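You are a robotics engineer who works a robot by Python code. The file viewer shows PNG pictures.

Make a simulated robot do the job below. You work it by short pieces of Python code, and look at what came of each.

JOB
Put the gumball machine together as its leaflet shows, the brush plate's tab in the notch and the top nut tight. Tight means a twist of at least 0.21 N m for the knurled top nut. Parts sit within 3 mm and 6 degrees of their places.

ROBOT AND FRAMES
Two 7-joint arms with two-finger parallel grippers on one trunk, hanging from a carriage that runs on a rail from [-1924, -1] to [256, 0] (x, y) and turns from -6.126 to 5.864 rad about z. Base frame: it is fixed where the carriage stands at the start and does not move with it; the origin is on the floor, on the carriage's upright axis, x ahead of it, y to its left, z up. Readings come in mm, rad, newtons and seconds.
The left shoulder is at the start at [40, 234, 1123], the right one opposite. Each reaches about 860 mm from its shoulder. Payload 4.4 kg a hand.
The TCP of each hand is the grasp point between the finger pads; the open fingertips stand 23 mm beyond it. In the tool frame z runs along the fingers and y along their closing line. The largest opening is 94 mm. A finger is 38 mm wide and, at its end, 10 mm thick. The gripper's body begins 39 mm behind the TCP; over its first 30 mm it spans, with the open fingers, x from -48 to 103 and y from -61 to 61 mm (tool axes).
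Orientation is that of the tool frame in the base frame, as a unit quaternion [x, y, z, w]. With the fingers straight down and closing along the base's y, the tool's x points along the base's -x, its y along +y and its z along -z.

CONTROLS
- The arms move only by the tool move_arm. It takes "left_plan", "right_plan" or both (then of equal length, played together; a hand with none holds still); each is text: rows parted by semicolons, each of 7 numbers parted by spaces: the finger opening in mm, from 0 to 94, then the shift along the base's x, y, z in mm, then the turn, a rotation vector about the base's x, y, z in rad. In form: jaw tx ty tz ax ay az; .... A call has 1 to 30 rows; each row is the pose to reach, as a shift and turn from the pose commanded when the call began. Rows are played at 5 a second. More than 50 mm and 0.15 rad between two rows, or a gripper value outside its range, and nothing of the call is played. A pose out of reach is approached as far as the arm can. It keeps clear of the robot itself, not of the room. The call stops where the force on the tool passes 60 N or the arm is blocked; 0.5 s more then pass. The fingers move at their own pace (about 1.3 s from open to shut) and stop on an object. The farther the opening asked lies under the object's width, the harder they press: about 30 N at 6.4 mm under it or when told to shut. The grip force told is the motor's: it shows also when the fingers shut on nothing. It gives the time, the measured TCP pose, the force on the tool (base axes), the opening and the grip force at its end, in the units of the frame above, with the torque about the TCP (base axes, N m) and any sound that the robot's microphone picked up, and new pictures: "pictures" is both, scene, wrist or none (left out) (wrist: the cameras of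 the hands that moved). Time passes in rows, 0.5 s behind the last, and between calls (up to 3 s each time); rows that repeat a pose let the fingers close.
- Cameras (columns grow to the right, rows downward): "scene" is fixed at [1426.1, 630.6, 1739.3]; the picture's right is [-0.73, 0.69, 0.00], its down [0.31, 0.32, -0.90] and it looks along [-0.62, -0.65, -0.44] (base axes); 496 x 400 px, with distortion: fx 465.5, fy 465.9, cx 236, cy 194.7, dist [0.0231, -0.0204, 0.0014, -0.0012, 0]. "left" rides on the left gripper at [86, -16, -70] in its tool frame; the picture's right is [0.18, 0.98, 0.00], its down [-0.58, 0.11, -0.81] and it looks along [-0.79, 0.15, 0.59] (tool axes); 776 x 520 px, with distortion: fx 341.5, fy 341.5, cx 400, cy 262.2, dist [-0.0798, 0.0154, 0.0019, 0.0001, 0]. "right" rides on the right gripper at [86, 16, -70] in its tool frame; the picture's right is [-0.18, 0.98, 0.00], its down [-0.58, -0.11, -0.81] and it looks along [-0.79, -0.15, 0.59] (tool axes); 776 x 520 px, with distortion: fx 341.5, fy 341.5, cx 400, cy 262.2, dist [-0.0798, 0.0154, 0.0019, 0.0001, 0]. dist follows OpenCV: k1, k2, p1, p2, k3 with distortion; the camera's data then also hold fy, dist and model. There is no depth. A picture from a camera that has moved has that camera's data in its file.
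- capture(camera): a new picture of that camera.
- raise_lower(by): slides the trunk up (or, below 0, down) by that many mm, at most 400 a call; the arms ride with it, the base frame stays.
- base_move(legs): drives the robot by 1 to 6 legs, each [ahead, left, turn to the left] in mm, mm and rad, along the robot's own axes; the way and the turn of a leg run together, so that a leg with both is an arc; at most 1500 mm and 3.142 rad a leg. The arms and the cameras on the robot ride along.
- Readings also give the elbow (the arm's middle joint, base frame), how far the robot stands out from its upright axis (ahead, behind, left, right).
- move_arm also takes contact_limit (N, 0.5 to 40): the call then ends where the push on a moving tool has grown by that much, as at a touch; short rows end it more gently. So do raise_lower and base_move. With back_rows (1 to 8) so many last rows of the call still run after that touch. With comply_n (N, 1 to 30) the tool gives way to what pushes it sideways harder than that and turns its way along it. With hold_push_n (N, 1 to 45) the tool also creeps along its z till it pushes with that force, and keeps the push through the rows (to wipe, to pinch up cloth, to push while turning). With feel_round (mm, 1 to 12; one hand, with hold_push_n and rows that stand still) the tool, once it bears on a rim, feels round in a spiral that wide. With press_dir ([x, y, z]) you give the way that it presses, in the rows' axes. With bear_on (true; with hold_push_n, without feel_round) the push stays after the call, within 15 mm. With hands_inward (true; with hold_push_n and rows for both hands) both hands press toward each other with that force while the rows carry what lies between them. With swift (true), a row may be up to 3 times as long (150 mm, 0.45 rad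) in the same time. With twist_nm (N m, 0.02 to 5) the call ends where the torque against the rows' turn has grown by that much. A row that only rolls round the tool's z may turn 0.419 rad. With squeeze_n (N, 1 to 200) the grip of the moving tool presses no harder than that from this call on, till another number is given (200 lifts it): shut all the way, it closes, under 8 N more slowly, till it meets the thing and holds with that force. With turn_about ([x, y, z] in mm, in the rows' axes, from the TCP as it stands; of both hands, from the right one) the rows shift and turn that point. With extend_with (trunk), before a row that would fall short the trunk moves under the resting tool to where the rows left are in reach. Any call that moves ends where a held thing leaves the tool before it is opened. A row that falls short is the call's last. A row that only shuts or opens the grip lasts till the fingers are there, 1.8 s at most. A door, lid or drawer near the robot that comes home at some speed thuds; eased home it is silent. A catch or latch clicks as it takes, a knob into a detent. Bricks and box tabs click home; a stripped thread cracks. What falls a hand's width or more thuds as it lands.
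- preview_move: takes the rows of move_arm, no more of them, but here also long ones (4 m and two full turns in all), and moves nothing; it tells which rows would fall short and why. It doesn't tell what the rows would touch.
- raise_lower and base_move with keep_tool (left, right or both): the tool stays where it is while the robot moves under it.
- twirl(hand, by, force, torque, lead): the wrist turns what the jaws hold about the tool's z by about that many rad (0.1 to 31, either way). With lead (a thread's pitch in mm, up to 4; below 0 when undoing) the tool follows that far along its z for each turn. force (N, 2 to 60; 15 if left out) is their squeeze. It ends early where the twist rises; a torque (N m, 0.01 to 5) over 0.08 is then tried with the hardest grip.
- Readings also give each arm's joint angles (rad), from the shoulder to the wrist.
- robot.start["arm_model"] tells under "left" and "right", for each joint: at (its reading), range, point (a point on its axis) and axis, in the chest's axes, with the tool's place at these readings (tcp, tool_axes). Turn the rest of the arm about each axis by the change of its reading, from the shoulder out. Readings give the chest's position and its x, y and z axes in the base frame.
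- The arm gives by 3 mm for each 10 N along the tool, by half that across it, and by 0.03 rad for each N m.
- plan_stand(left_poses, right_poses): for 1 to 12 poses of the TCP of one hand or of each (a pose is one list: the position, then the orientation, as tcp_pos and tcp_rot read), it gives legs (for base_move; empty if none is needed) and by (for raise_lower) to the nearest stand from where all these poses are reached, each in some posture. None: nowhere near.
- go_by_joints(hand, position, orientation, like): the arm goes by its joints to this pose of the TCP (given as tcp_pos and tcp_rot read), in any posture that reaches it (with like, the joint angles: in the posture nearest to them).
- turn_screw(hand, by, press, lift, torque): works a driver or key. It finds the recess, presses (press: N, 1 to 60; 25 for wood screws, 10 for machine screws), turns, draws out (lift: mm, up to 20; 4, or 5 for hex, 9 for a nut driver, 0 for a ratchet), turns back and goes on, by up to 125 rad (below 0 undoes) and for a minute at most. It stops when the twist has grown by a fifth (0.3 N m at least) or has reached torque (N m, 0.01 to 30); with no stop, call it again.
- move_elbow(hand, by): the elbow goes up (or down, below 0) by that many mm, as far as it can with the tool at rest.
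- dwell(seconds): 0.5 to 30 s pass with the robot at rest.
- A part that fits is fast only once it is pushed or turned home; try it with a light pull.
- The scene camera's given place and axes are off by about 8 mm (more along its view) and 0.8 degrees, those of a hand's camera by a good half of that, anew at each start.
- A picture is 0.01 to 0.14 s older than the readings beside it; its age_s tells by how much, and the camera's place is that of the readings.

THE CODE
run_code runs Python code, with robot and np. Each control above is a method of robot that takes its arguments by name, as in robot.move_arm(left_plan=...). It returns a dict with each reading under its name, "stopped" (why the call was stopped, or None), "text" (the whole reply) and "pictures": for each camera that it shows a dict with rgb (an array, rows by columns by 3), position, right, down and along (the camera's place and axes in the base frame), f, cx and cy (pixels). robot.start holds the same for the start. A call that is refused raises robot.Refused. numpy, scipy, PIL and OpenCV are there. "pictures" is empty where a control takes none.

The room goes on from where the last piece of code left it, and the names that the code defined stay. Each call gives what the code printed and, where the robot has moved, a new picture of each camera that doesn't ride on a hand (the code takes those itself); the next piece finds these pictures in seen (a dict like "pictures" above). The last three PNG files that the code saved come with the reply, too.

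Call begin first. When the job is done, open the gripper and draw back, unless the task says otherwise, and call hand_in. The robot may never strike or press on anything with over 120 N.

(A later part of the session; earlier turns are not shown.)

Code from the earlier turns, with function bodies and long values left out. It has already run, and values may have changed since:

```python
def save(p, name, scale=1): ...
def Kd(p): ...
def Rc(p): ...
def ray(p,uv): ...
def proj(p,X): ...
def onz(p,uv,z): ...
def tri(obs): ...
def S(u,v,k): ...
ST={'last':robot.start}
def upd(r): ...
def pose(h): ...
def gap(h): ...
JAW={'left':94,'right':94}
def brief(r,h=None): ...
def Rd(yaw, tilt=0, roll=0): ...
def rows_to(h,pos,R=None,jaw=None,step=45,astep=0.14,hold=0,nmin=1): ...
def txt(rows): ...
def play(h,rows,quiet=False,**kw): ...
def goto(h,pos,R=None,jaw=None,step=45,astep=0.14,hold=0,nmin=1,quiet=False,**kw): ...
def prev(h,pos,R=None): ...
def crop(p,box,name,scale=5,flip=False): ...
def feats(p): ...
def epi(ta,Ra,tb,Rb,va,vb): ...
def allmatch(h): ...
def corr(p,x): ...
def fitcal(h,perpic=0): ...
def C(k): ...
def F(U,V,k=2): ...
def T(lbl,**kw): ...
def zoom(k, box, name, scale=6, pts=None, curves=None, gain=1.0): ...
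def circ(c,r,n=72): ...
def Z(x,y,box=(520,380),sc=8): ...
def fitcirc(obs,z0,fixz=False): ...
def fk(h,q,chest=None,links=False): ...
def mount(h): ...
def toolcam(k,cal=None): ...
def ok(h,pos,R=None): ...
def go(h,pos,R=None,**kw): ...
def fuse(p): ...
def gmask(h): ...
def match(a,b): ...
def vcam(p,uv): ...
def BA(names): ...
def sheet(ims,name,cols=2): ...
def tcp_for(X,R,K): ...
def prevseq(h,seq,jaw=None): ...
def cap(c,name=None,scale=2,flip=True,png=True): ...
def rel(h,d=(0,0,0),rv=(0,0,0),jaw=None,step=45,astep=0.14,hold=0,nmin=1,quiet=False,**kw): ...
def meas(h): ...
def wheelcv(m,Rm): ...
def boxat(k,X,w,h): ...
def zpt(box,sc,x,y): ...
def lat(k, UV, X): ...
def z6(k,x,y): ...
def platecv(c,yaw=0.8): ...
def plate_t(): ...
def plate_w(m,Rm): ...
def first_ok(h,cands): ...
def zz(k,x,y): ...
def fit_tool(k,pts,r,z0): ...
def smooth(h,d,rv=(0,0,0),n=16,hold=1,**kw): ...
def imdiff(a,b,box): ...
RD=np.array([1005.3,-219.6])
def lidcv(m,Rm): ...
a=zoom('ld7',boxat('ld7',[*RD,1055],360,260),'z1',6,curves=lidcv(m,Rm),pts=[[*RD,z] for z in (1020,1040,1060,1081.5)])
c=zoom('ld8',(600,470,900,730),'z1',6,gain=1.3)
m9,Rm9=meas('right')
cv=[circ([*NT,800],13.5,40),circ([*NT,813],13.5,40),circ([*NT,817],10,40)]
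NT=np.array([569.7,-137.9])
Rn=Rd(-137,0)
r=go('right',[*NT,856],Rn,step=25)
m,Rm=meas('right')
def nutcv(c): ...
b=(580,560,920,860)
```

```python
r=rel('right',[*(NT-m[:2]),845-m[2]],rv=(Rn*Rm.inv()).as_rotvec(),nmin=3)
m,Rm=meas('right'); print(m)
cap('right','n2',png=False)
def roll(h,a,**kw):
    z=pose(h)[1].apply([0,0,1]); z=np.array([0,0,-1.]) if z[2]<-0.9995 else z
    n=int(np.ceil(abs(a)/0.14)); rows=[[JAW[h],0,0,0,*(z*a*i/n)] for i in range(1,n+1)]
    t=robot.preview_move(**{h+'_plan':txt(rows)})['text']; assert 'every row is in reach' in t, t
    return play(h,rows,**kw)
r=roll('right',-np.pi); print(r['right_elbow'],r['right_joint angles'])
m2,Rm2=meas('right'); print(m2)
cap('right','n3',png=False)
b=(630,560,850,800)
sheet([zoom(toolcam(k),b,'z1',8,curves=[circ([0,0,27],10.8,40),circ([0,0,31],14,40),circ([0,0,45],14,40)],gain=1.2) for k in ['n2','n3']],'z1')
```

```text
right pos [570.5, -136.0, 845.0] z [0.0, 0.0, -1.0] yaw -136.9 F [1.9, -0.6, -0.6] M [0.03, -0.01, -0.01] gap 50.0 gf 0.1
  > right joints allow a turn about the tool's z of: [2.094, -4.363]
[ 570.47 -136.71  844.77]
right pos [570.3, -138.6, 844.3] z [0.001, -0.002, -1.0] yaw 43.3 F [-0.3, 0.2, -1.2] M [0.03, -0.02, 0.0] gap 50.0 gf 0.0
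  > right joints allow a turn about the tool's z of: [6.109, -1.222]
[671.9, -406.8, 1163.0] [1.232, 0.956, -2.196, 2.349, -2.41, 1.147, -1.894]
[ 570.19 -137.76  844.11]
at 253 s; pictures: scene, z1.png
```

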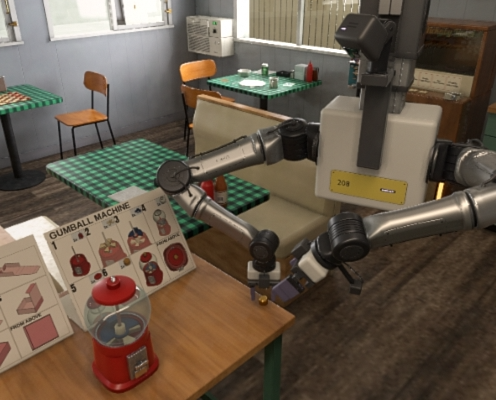

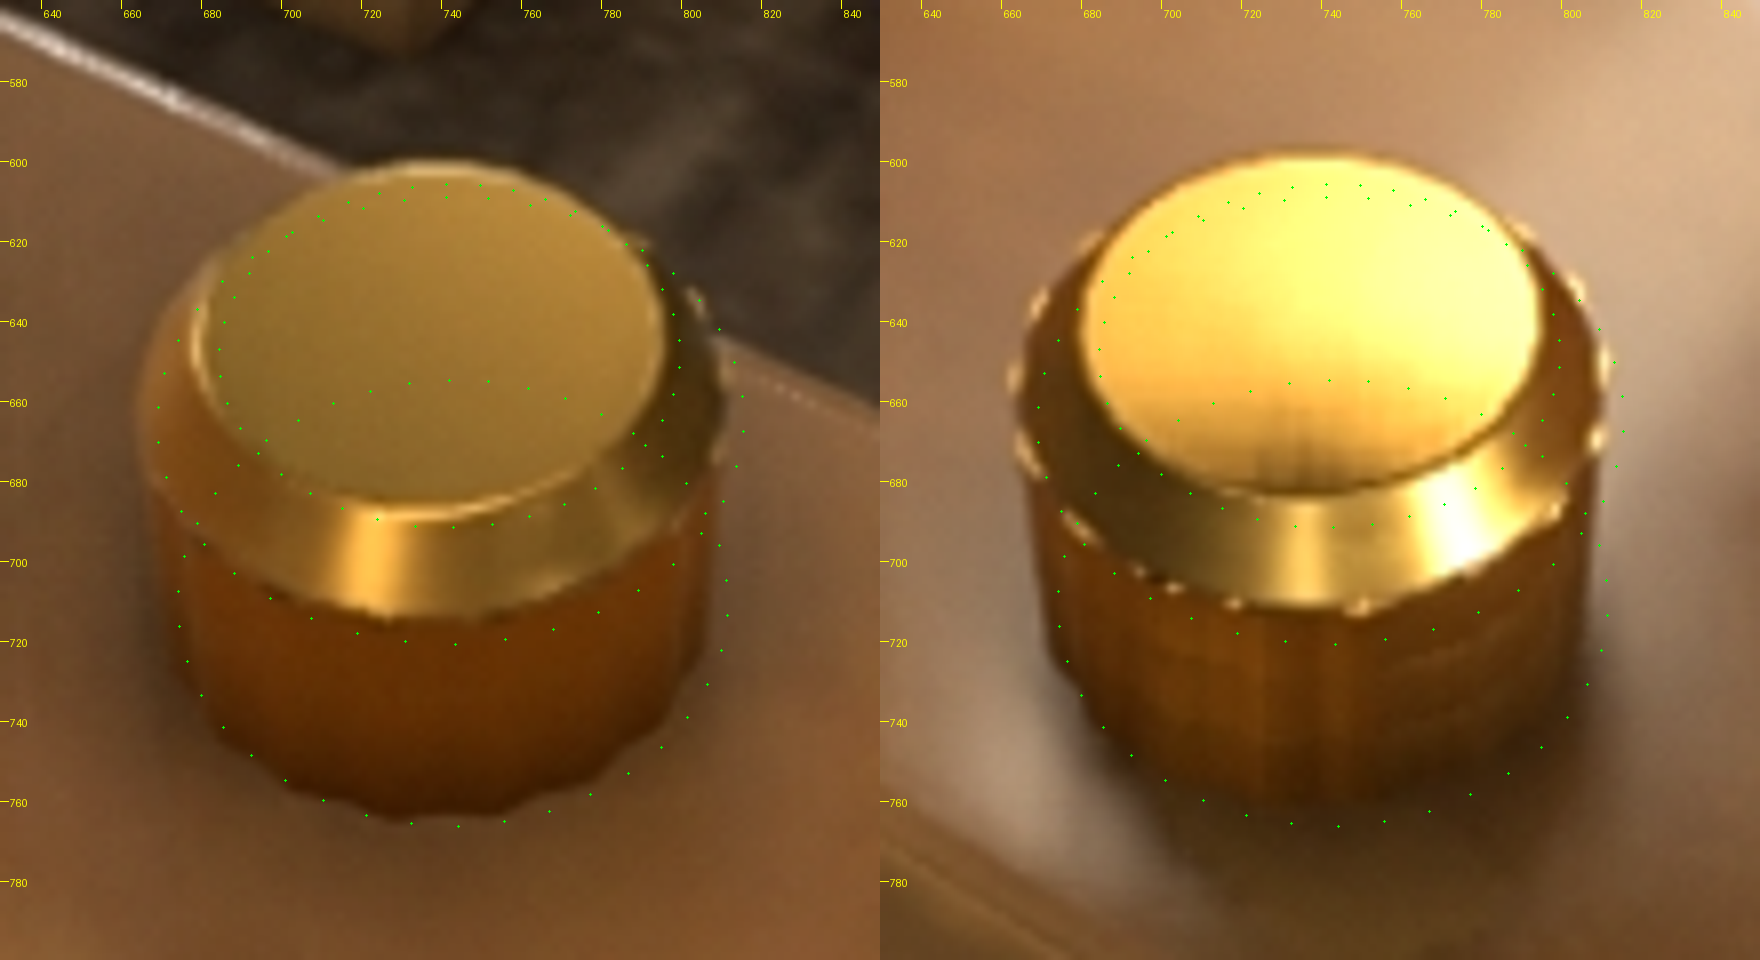

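```python
r=roll('right',np.pi)
r=rel('right',[-0.2,-0.2,-18.3],step=2,contact_limit=4)
r=rel('right',jaw=36,hold=1,quiet=True)
r=rel('right',jaw=0,hold=3,squeeze_n=30)
m,Rm=meas('right'); print(m,np.degrees((Rm*Rn.inv()).as_rotvec())); HN=m[2]-800
cap('right','n4',png=False)
r=smooth('right',[0,0,40],n=6,hold=3)
cap('right','n5',png=False)
b=(600,480,900,760)
sheet([zoom(toolcam(k),b,'z1',6,curves=[circ([0,0,HN-18],10.8,40),circ([0,0,HN-14],14,40),circ([0,0,HN],14,40)],gain=1.2) for k in ['n4','n5']],'z1')
```

```text
right pos [570.2, -138.7, 843.9] z [-0.004, 0.005, -1.0] yaw -137.4 F [0.5, 0.3, -0.3] M [0.01, 0.0, -0.01] gap 50.0 gf 0.0
  > right joints allow a turn about the tool's z of: [2.967, -4.363]
right pos [571.6, -137.7, 826.0] z [-0.004, 0.005, -1.0] yaw -137.2 F [0.4, -0.5, -0.1] M [0.01, -0.01, -0.01] gap 50.0 gf 0.0
  > right joints allow a turn about the tool's z of: [2.967, -4.538]
right pos [571.6, -137.6, 826.0] z [-0.004, 0.005, -1.0] yaw -137.3 F [0.1, 0.5, 0.6] M [0.02, 0.01, 0.01] gap 27.0 gf 29.9
  > right joints allow a turn about the tool's z of: [2.967, -4.538]
[ 570.93 -137.66  826.41] [ 0.22  0.3  -0.19]
right pos [570.3, -139.2, 864.9] z [-0.004, 0.005, -1.0] yaw -137.3 F [-0.3, 0.0, -0.5] M [-0.03, -0.01, -0.03] gap 27.0 gf 30.1
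  > right joints allow a turn about the tool's z of: [2.793, -4.363]
at 265 s; pictures: scene, z1.png
```

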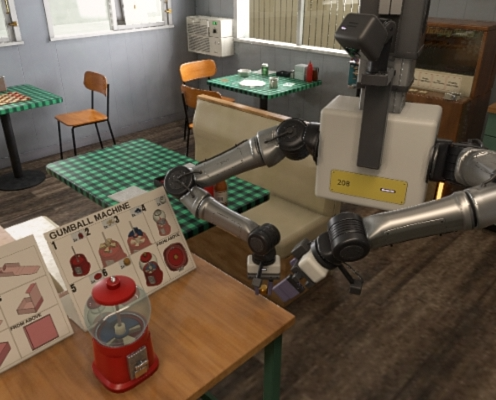

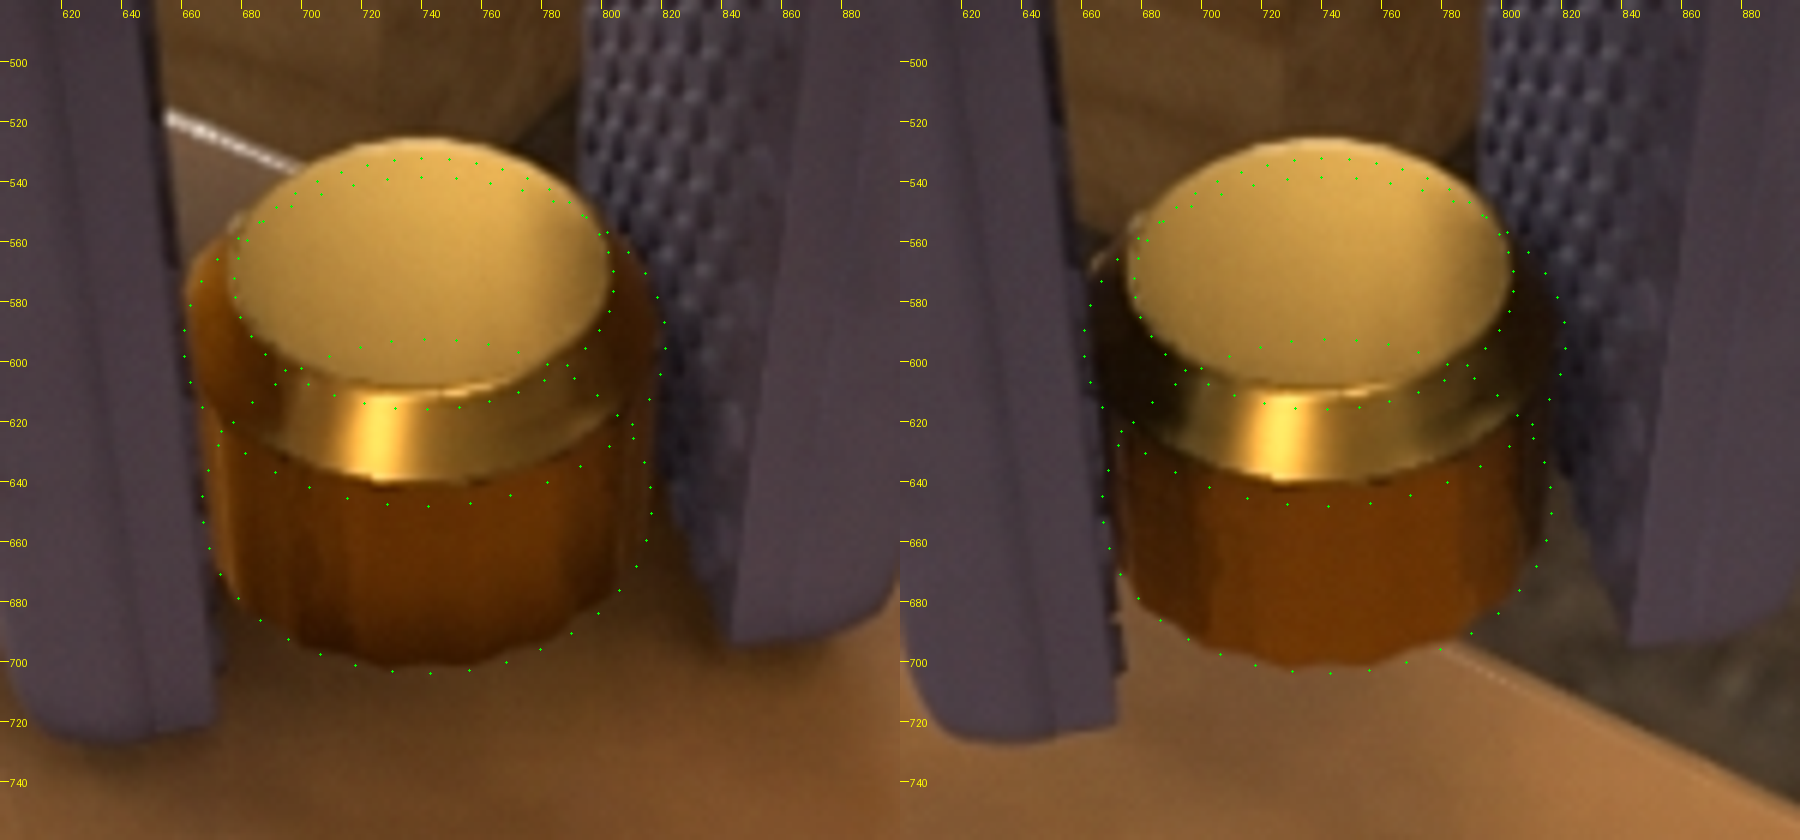

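```python
r=go('right',[600,-150,960],Rn,step=30)
r=go('right',[720,-200,1150],Rn,step=30)
r=go('right',[*RD,1150],Rn,step=30)
m,Rm=meas('right')
r=rel('right',[*(RD-m[:2]),1090+HN-m[2]],rv=(Rn*Rm.inv()).as_rotvec(),step=8); print(r['right_elbow'],r['right_joint angles'])
m,Rm=meas('right'); print(m,np.degrees((Rm*Rn.inv()).as_rotvec()))
r=go('left',*first_ok('left',[([890,-90,1110],Rd(-58,55)),([880,-70,1110],Rd(-62,55)),([860,-50,1110],Rd(-62,55))])); print(r['left_joint angles'])
cap('left','n6',png=False); cap('right','n7',png=False)
def nut_w(m,Rm): return [m+Rm.apply(c) for c in [circ([0,0,HN],14,40),circ([0,0,HN],4,12)]]
b6=boxat('n6',[*RD,1085],160,160)
a=zoom('n6',b6,'z1',12,curves=nut_w(m,Rm),pts=[[*RD,z] for z in (1070.4,1081.5)]);
c=zoom('n7',(600,520,900,840),'z1',6,curves=nut_w(m,Rm)+[circ([*RD,1070.4],15.5,40),circ([*RD,1070.4],4.5,16)],gain=1.2)
sheet([a,c],'z1')
```

```text
PREVIEW [600, -150, 960] right hand would fall short: row 3 (row 3: joint 4 at its end (1 is at the shoulder); short by 17.0 mm and 0.0 rad; the last pose is in reach with the trunk moved by 50.0 mm; with extend_with the robot looks for a place from which the rows are in reach)
Traceback (most recent call last):
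  File "code72", line 2, in <module>
    r=go('right',[600,-150,960],Rn,step=30)
  File "code19", line 8, in go
    assert ok(h,pos,R)
           ~~^^^^^^^^^
AssertionError
at 265 s; pictures: scene
```

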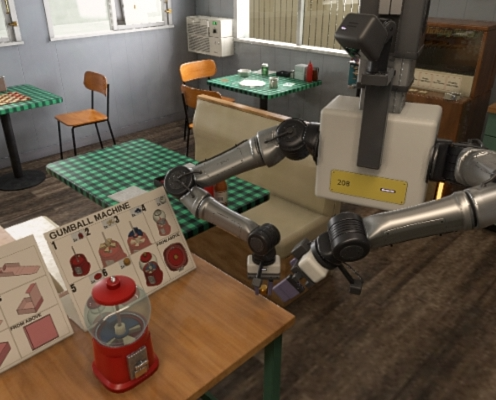

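```python
r=go('right',[690,-180,940],Rn,step=30)
r=go('right',[780,-210,1150],Rn,step=30)
r=go('right',[*RD,1150],Rn,step=30)
m,Rm=meas('right')
r=rel('right',[*(RD-m[:2]),1090+HN-m[2]],rv=(Rn*Rm.inv()).as_rotvec(),step=8); print(r['right_elbow'],r['right_joint angles'])
m,Rm=meas('right'); print(m,np.degrees((Rm*Rn.inv()).as_rotvec()))
r=go('left',*first_ok('left',[([890,-90,1110],Rd(-58,55)),([880,-70,1110],Rd(-62,55)),([860,-50,1110],Rd(-62,55))])); print(r['left_joint angles'])
cap('left','n6',png=False); cap('right','n7',png=False)
def nut_w(m,Rm): return [m+Rm.apply(c) for c in [circ([0,0,HN],14,40),circ([0,0,HN],4,12)]]
b6=boxat('n6',[*RD,1085],160,160)
a=zoom('n6',b6,'z1',12,curves=nut_w(m,Rm),pts=[[*RD,z] for z in (1070.4,1081.5)]);
c=zoom('n7',(600,520,900,840),'z1',6,curves=nut_w(m,Rm)+[circ([*RD,1070.4],15.5,40),circ([*RD,1070.4],4.5,16)],gain=1.2)
sheet([a,c],'z1')
```

```text
right pos [690.0, -178.2, 942.0] z [-0.001, -0.003, -1.0] yaw -137.1 F [0.4, 0.6, -1.5] M [0.01, -0.01, -0.01] gap 27.0 gf 29.6
  > right joints allow a turn about the tool's z of: [2.443, -3.665]
right pos [780.2, -210.8, 1148.6] z [0.0, 0.0, -1.0] yaw -136.6 F [0.2, -0.4, -1.1] M [0.0, -0.02, -0.01] gap 27.0 gf 29.8
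  > right joints allow a turn about the tool's z of: [2.618, -3.316]
right pos [1004.7, -219.4, 1149.7] z [0.005, 0.004, -1.0] yaw -137.1 F [-0.4, 0.6, -1.0] M [-0.01, 0.0, -0.02] gap 27.0 gf 30.3
  > right joints allow a turn about the tool's z of: [3.316, -2.793]
right pos [1006.1, -219.6, 1117.3] z [-0.001, -0.003, -1.0] yaw -137.1 F [-0.2, -0.2, -1.2] M [0.0, 0.01, -0.01] gap 27.0 gf 29.9
  > right joints allow a turn about the tool's z of: [3.316, -2.793]
[713.8, -356.0, 1228.4] [1.44, 0.831, -1.222, 1.04, -1.78, 1.744, -0.223]
[1005.84 -219.3  1116.99] [-0.22  0.06 -0.07]
left pos [889.6, -89.6, 1110.0] z [0.434, -0.695, -0.574] yaw -57.5 F [0.0, 0.3, 1.0] M [0.0, -0.04, -0.02] gap 94.0 gf 0.0
  > left joints allow a turn about the tool's z of: [5.76, -1.222]
[1.658, -0.267, -1.925, 0.96, -0.867, 0.394, 2.656]
at 273 s; pictures: scene, z1.png
```

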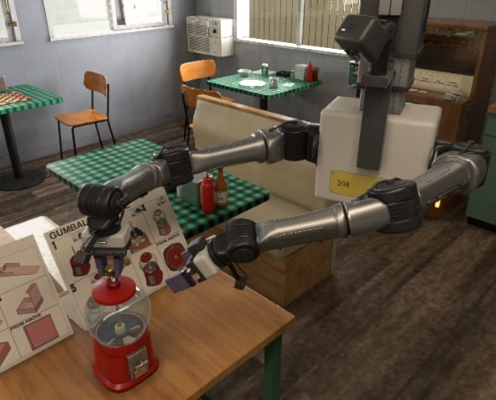

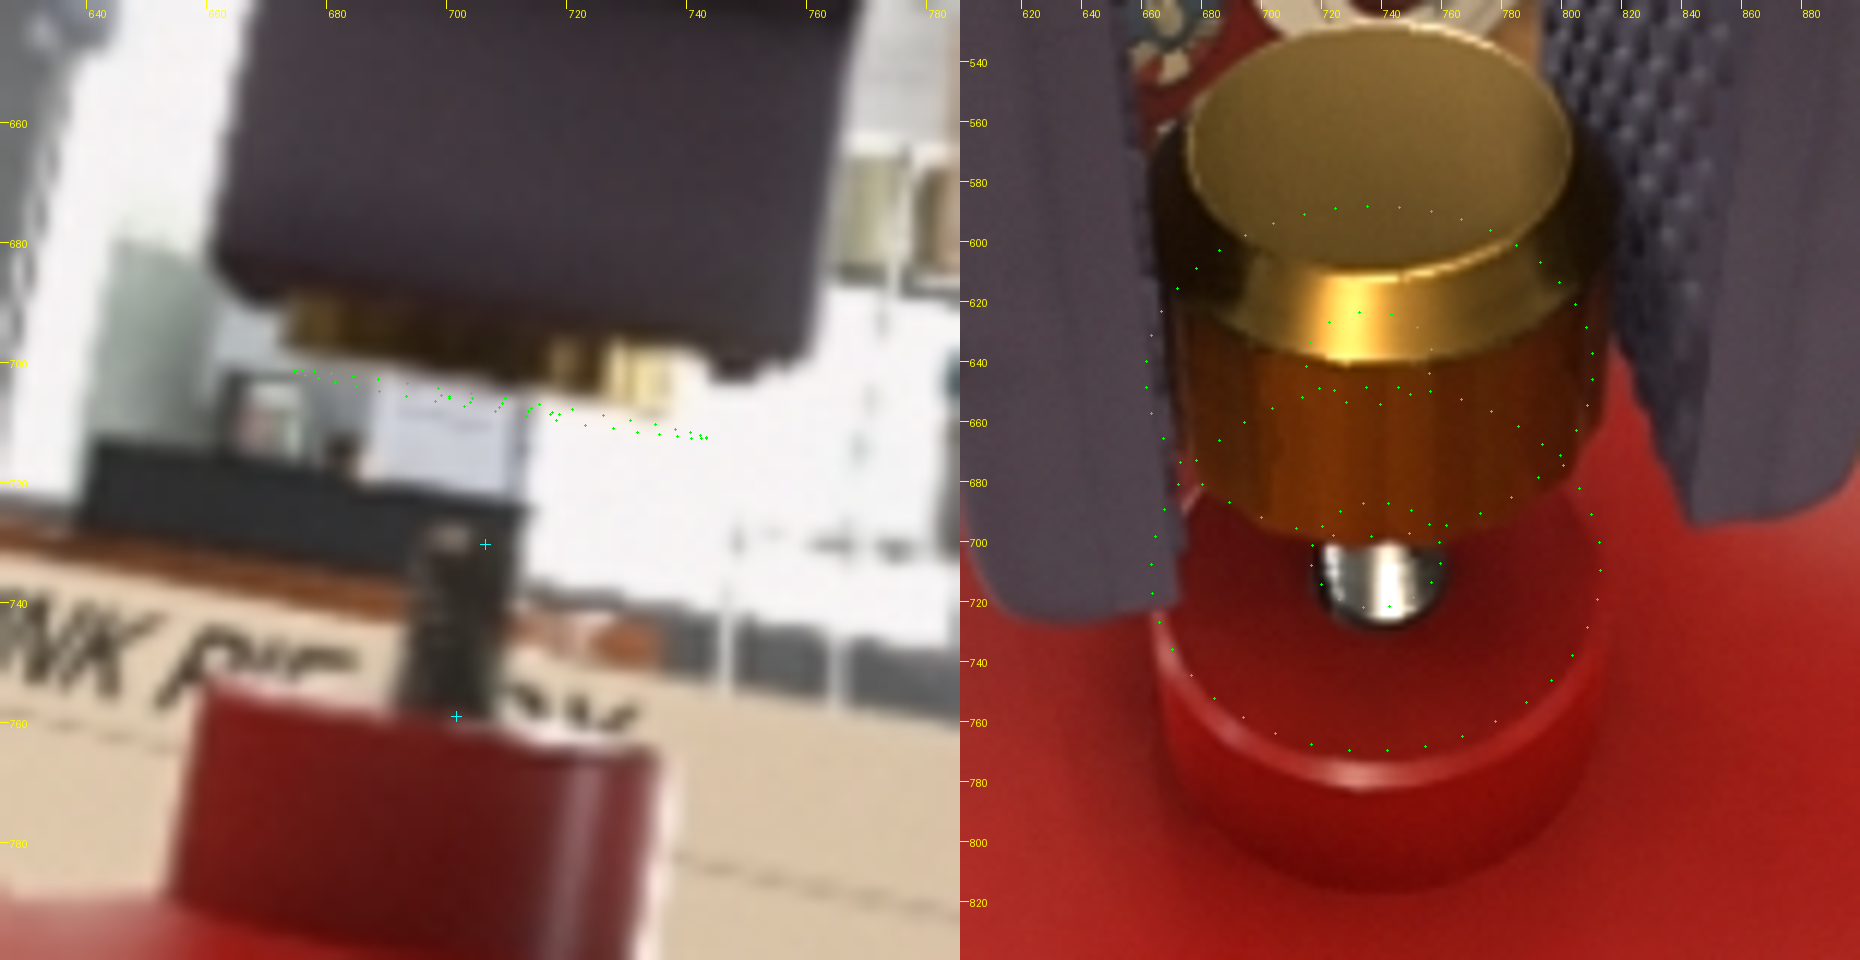

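```python
r=rel('right',[-0.4,-0.9,-6],rv=(Rn*Rm.inv()).as_rotvec(),nmin=3)
cap('left','n8',png=False)
a=zoom('n8',b6,'z1',10,pts=[[*RD,z] for z in (1070.4,1081.5)]);
r=rel('right',[0,0,-12],step=0.5,contact_limit=3,hold=2)
m,Rm=meas('right'); print(m,m[2]-HN,np.degrees((Rm*Rn.inv()).as_rotvec()))
cap('left','n9',png=False); cap('right','n10',png=False)
c=zoom('n9',b6,'z1',10,pts=[[*RD,z] for z in (1070.4,1081.5)]);
d=zoom('n10',(600,520,900,840),'z1',5,gain=1.2)
sheet([a,c,d],'z1')
```

```text
right pos [1005.7, -219.7, 1111.2] z [-0.001, 0.008, -1.0] yaw -137.1 F [0.1, 0.2, -0.7] M [0.0, -0.02, 0.03] gap 27.0 gf 30.0
  > right joints allow a turn about the tool's z of: [3.316, -2.793]
right pos [1005.5, -220.3, 1101.2] z [-0.001, 0.008, -1.0] yaw -137.1 F [0.2, 0.4, 0.0] M [0.05, -0.02, 0.0] gap 26.8 gf 30.0
STOPPED: stopped in row 23 (right hand): the force on the tool changed by as much as was asked; the commanded pose now lies on the row's line, as far along as the tool got
  > right joints allow a turn about the tool's z of: [3.316, -2.793]
  > stopped in row 23 (right hand): the force on the tool changed by as much as was asked; the commanded pose now lies on the row's line, as far along as the tool got
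[1005.53 -220.55 1101.21] 1074.796502229011 [ 0.47  0.07 -0.07]
at 279 s; pictures: scene, z1.png
```

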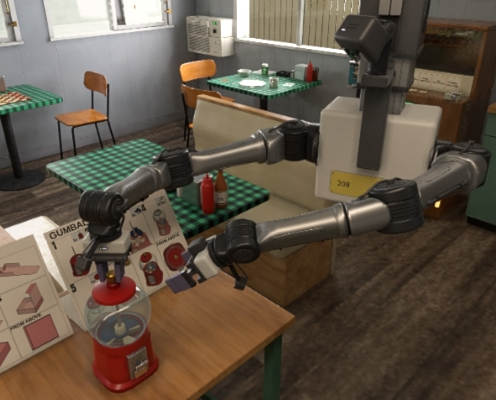

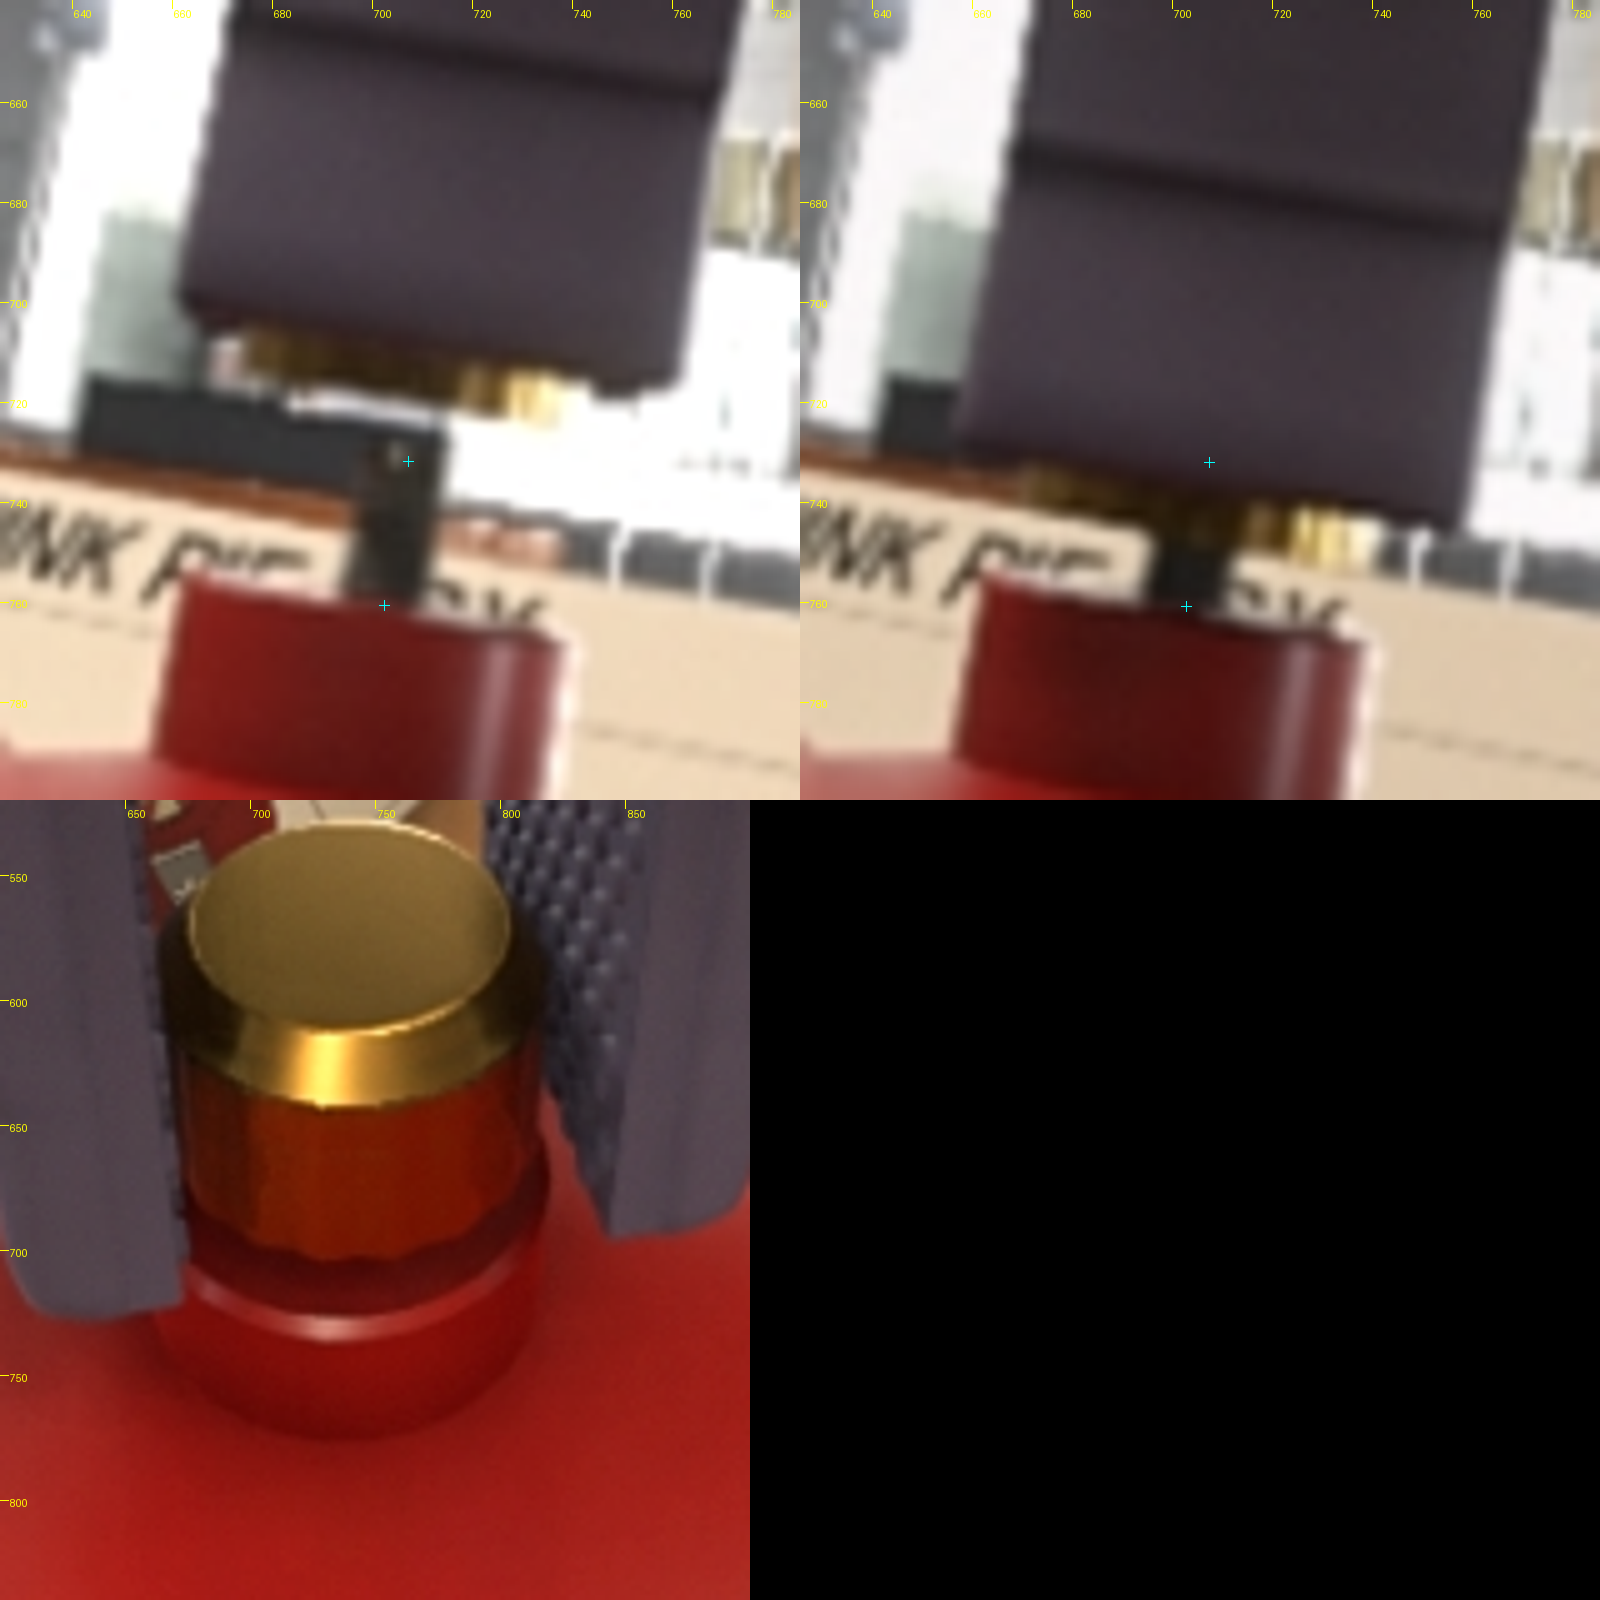

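```python
r=rel('right',rv=[-0.006,0,0],nmin=2,turn_about=[0,0,-20])
rows=[[0,0,0,0,0,0,-0.15*i] for i in range(1,21)]
print(robot.preview_move(right_plan=txt(rows))['text'])
r=play('right',rows,hold_push_n=4,twist_nm=0.15); print(r['right_joint angles'])
m,Rm=meas('right'); print(m,m[2]-HN)
cap('left','n11',png=False); cap('right','n12',png=False)
c=zoom('n11',b6,'z1',10,pts=[[*RD,z] for z in (1070.4,1081.5)]);
d=zoom('n12',(600,520,900,840),'z1',5,gain=1.2)
sheet([c,d],'z1')
```

```text
right pos [1005.5, -220.1, 1101.2] z [-0.003, 0.001, -1.0] yaw -137.2 F [0.2, -1.1, -0.9] M [0.11, 0.08, -0.04] gap 26.6 gf 30.0
  > right joints allow a turn about the tool's z of: [3.316, -2.793]
every row is in reach
right pos [1005.7, -218.6, 1101.1] z [0.004, -0.0, -1.0] yaw 51.1 F [2.0, 2.9, 4.5] M [-0.05, 0.09, 0.01] gap 26.8 gf 30.0
  > right joints allow a turn about the tool's z of: [0.175, -5.76]
[1.328, 0.812, -1.049, 1.052, -1.89, 1.777, 2.765]
[1005.52 -219.33 1100.58] 1074.1618755511481
at 284 s; pictures: scene, z1.png
```

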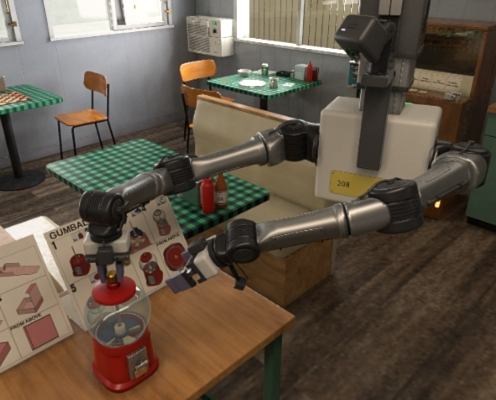

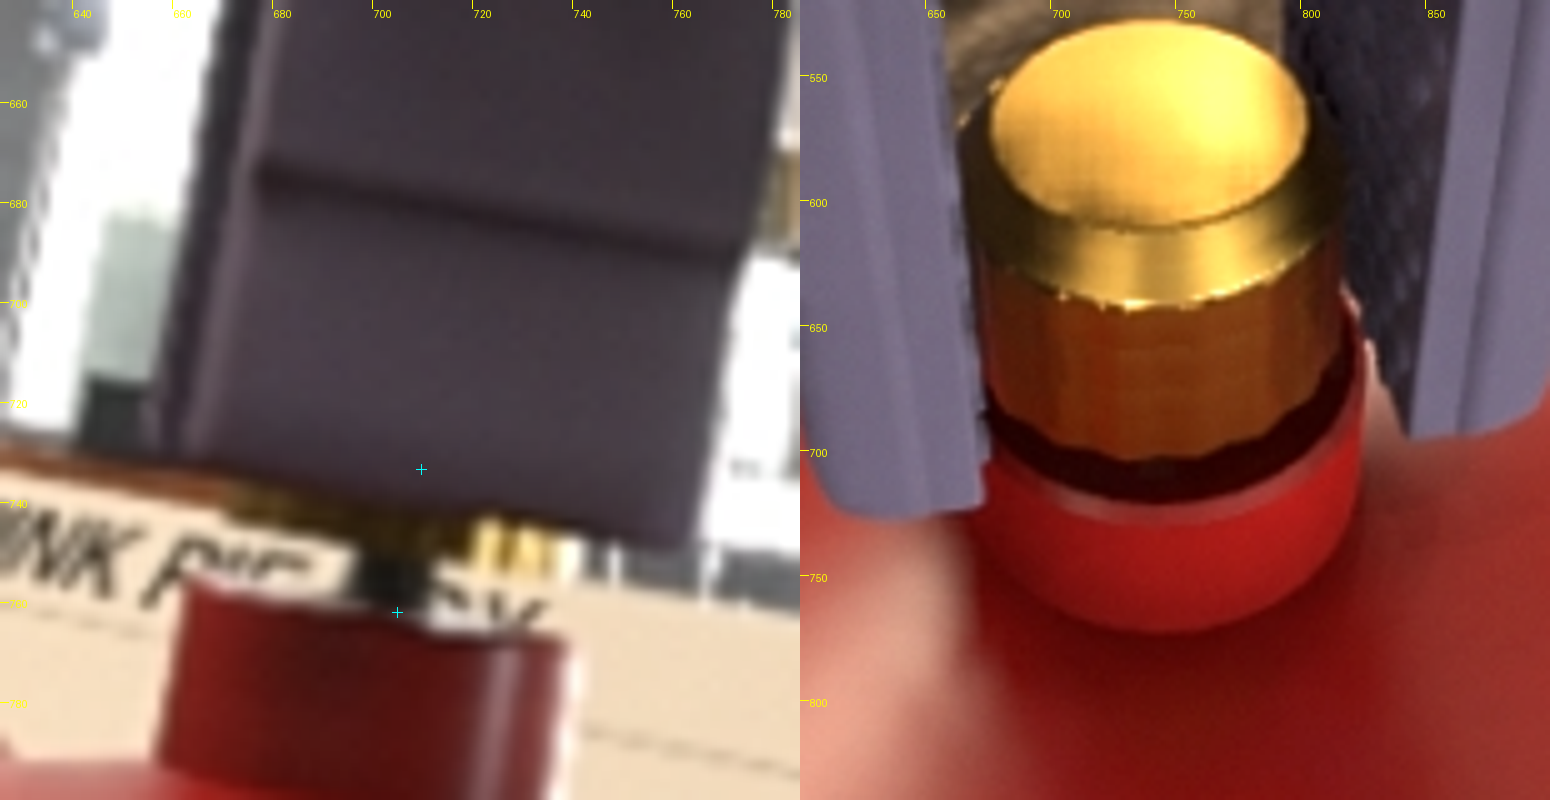

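```python
r=rel('right',jaw=37,hold=2)
r=rel('right',[0.15,0.2,0.8])
r=roll('right',-3.0)
cap('right','n13',png=False)
r=upd(robot.twirl(hand='right',by=12,force=20,lead=1.25)); brief(r,'right'); JAW['right']=r['right_finger_gap']; print(r['right_joint angles'])
m,Rm=meas('right'); print(m,m[2]-HN)
cap('left','n14',png=False); cap('right','n15',png=False)
sheet([zoom('n13',(600,520,900,840),'z1',5,gain=1.2),zoom('n14',b6,'z1',10,pts=[[*RD,z] for z in (1070.4,1081.5)]),zoom('n15',(600,520,900,840),'z1',5,gain=1.2)],'z1')
```

```text
right pos [1005.7, -218.6, 1101.1] z [0.004, 0.002, -1.0] yaw 51.1 F [-0.3, -0.5, 0.0] M [-0.01, -0.04, 0.02] gap 36.7 gf 0.2
  > right joints allow a turn about the tool's z of: [0.175, -5.76]
right pos [1007.1, -219.5, 1098.9] z [0.004, 0.002, -1.0] yaw 51.1 F [-0.2, -0.7, -0.5] M [-0.01, 0.02, 0.01] gap 36.7 gf 0.0
  > right joints allow a turn about the tool's z of: [0.175, -5.76]
right pos [1006.7, -219.6, 1099.1] z [-0.0, -0.004, -1.0] yaw -136.7 F [-0.1, 0.3, -0.2] M [0.02, -0.02, -0.01] gap 36.7 gf 0.0
  > right joints allow a turn about the tool's z of: [3.316, -2.793]
right pos [1006.4, -218.6, 1097.8] z [-0.01, 0.007, -1.0] yaw 75.2 F [-0.4, -0.7, 0.2] M [0.0, 0.01, -0.01] gap 42.1 gf 0.1
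  > fingers rolled: 12.008
  > strokes: 5
[1.337, 0.81, -1.07, 1.037, -1.873, 1.772, 2.335]
[1006.04 -219.1  1097.57] 1071.153729577093
at 330 s; pictures: scene, z1.png
```

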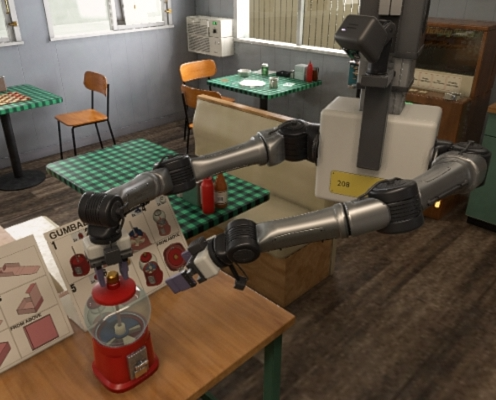

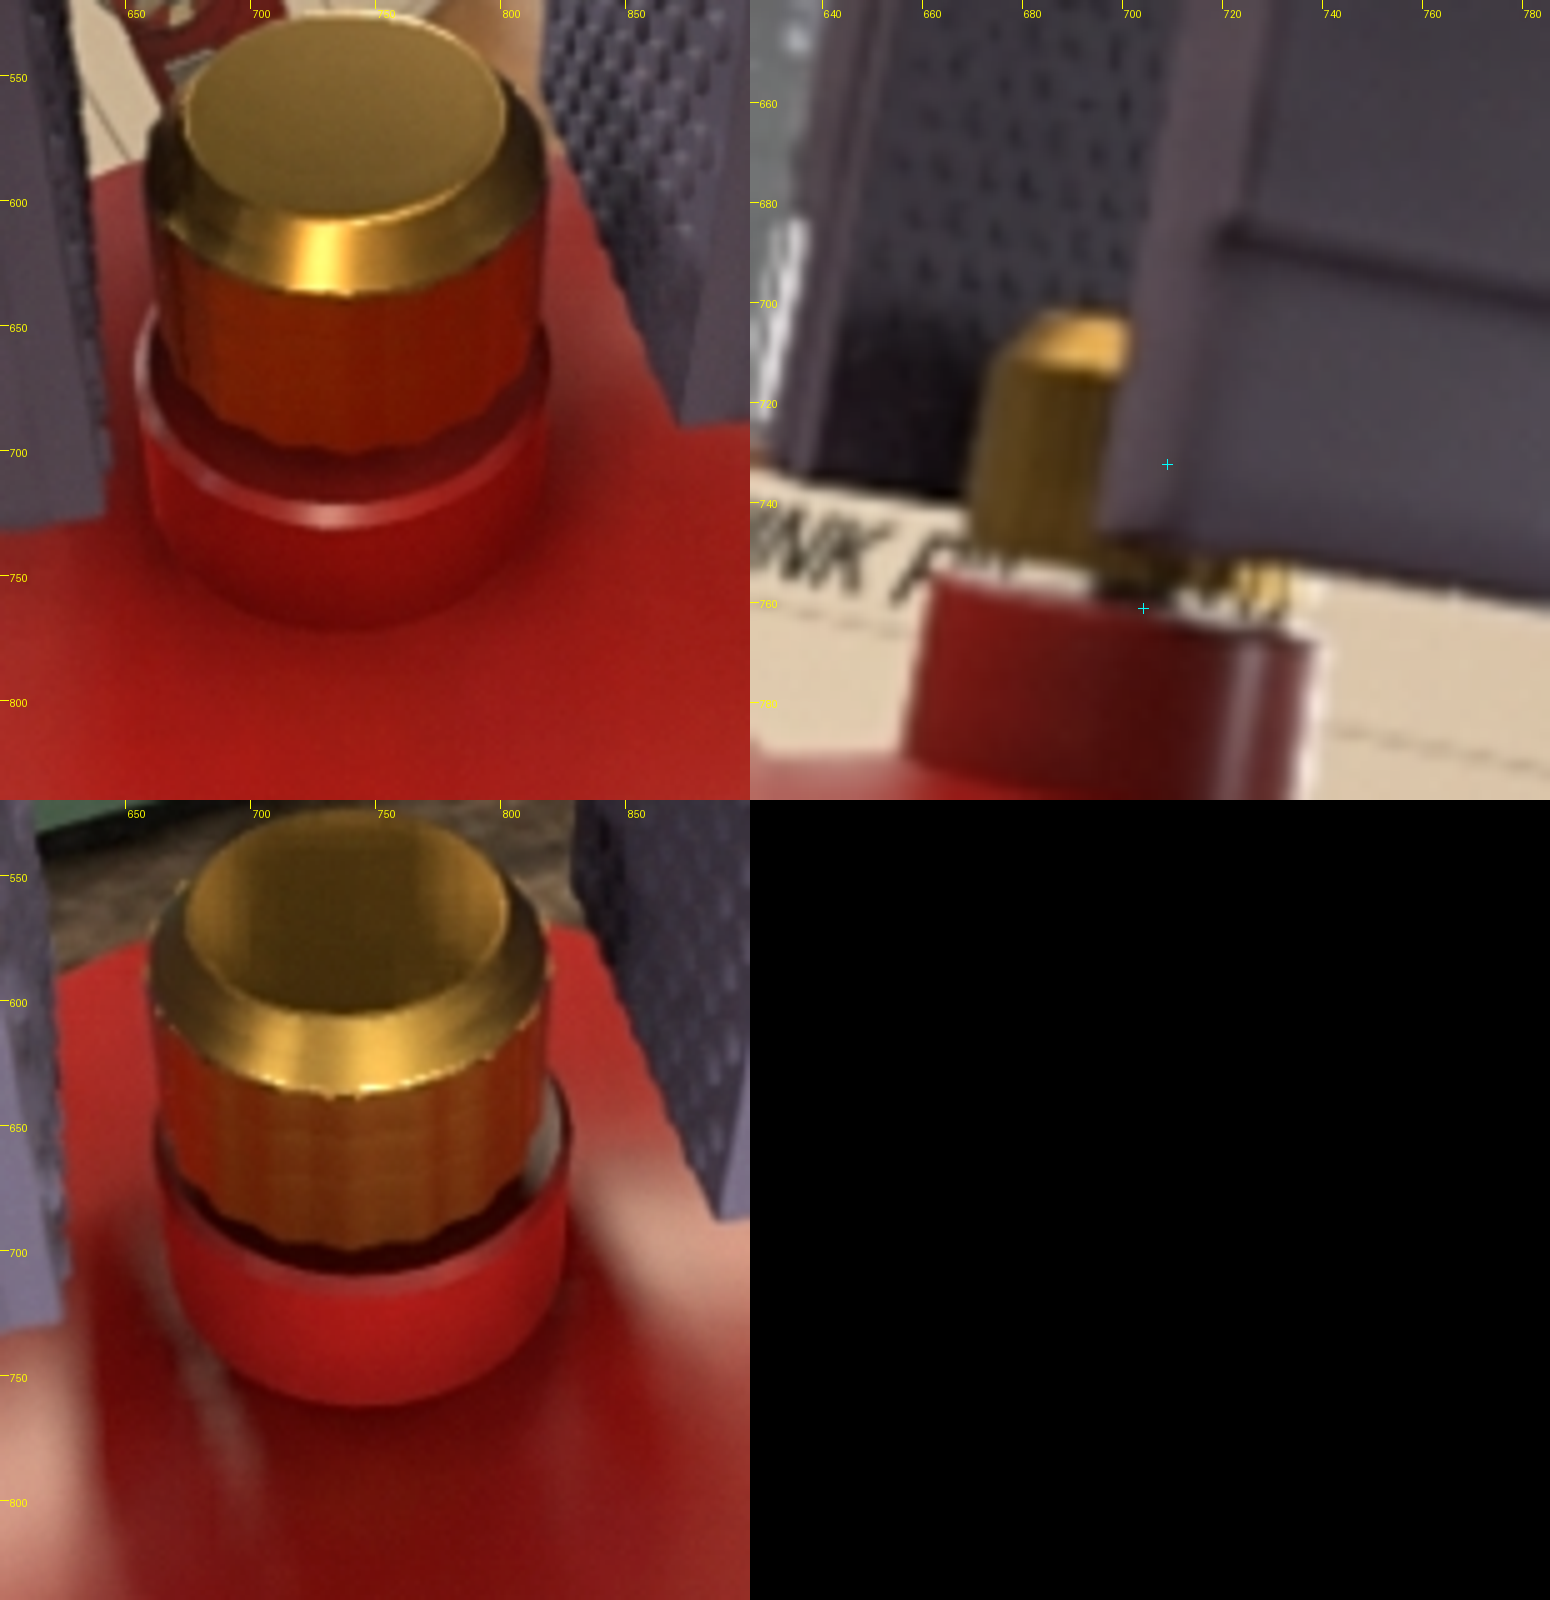

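```python
def square(h='right',xy=None,z=None):
    m,Rm=meas(h); zt=Rm.apply([0,0,1]); rv=np.cross(zt,[0,0,-1])
    d=np.zeros(3)
    if xy is not None: d[:2]=np.array(xy)-m[:2]
    if z is not None: d[2]=z-m[2]
    return rel(h,d,rv=rv,nmin=2,quiet=True)
def rollrows(a,per,j):
    n=int(np.ceil(abs(a)/per)); return [[j,0,0,0,0,0,-a*i/n] for i in range(1,n+1)]
JAW['right']=40
square()
q7=ST['last']['right_joint angles'][6]
r=roll('right',-2.45,quiet=True); r=roll('right',-2.4); print(r['right_joint angles'])
square()
m,Rm=meas('right'); print(m,Rm.apply([0,0,1]).round(4).tolist())
cap('right','n16',png=False)
r=rel('right',jaw=0,hold=4,squeeze_n=30)
r=play('right',rollrows(4.4,0.148,0),hold_push_n=3,twist_nm=0.12); print(r['right_joint angles'])
m,Rm=meas('right'); print(m)
cap('left','n17',png=False); cap('right','n18',png=False)
sheet([zoom('n16',(600,520,900,840),'z1',5,gain=1.2),zoom('n17',b6,'z1',10),zoom('n18',(600,520,900,840),'z1',5,gain=1.2)],'z1')
```

```text
right pos [1004.7, -219.9, 1097.5] z [0.0, 0.0, -1.0] yaw -6.4 F [0.1, 0.4, 0.7] M [-0.01, 0.02, 0.01] gap 39.9 gf 0.0
  > right joints allow a turn about the tool's z of: [5.585, -0.524]
[1.443, 0.846, -1.304, 1.052, -1.731, 1.676, -2.492]
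[1005.21 -220.28 1096.8 ] [0.0014, 0.0002, -1.0]
right pos [1007.9, -219.4, 1097.0] z [-0.004, -0.008, -1.0] yaw -6.8 F [0.7, 0.6, -0.1] M [-0.02, -0.01, 0.0] gap 26.9 gf 29.7
  > right joints allow a turn about the tool's z of: [5.585, -0.524]
right pos [1006.3, -218.9, 1095.7] z [0.001, 0.004, -1.0] yaw 101.1 F [-3.4, 2.2, 1.9] M [0.04, -0.05, 0.02] gap 26.9 gf 30.0
  > right joints allow a turn about the tool's z of: [1.047, -4.887]
[1.342, 0.817, -1.091, 1.049, -1.864, 1.754, 1.894]
[1006.07 -219.43 1095.88]
at 348 s; pictures: scene, z1.png
```

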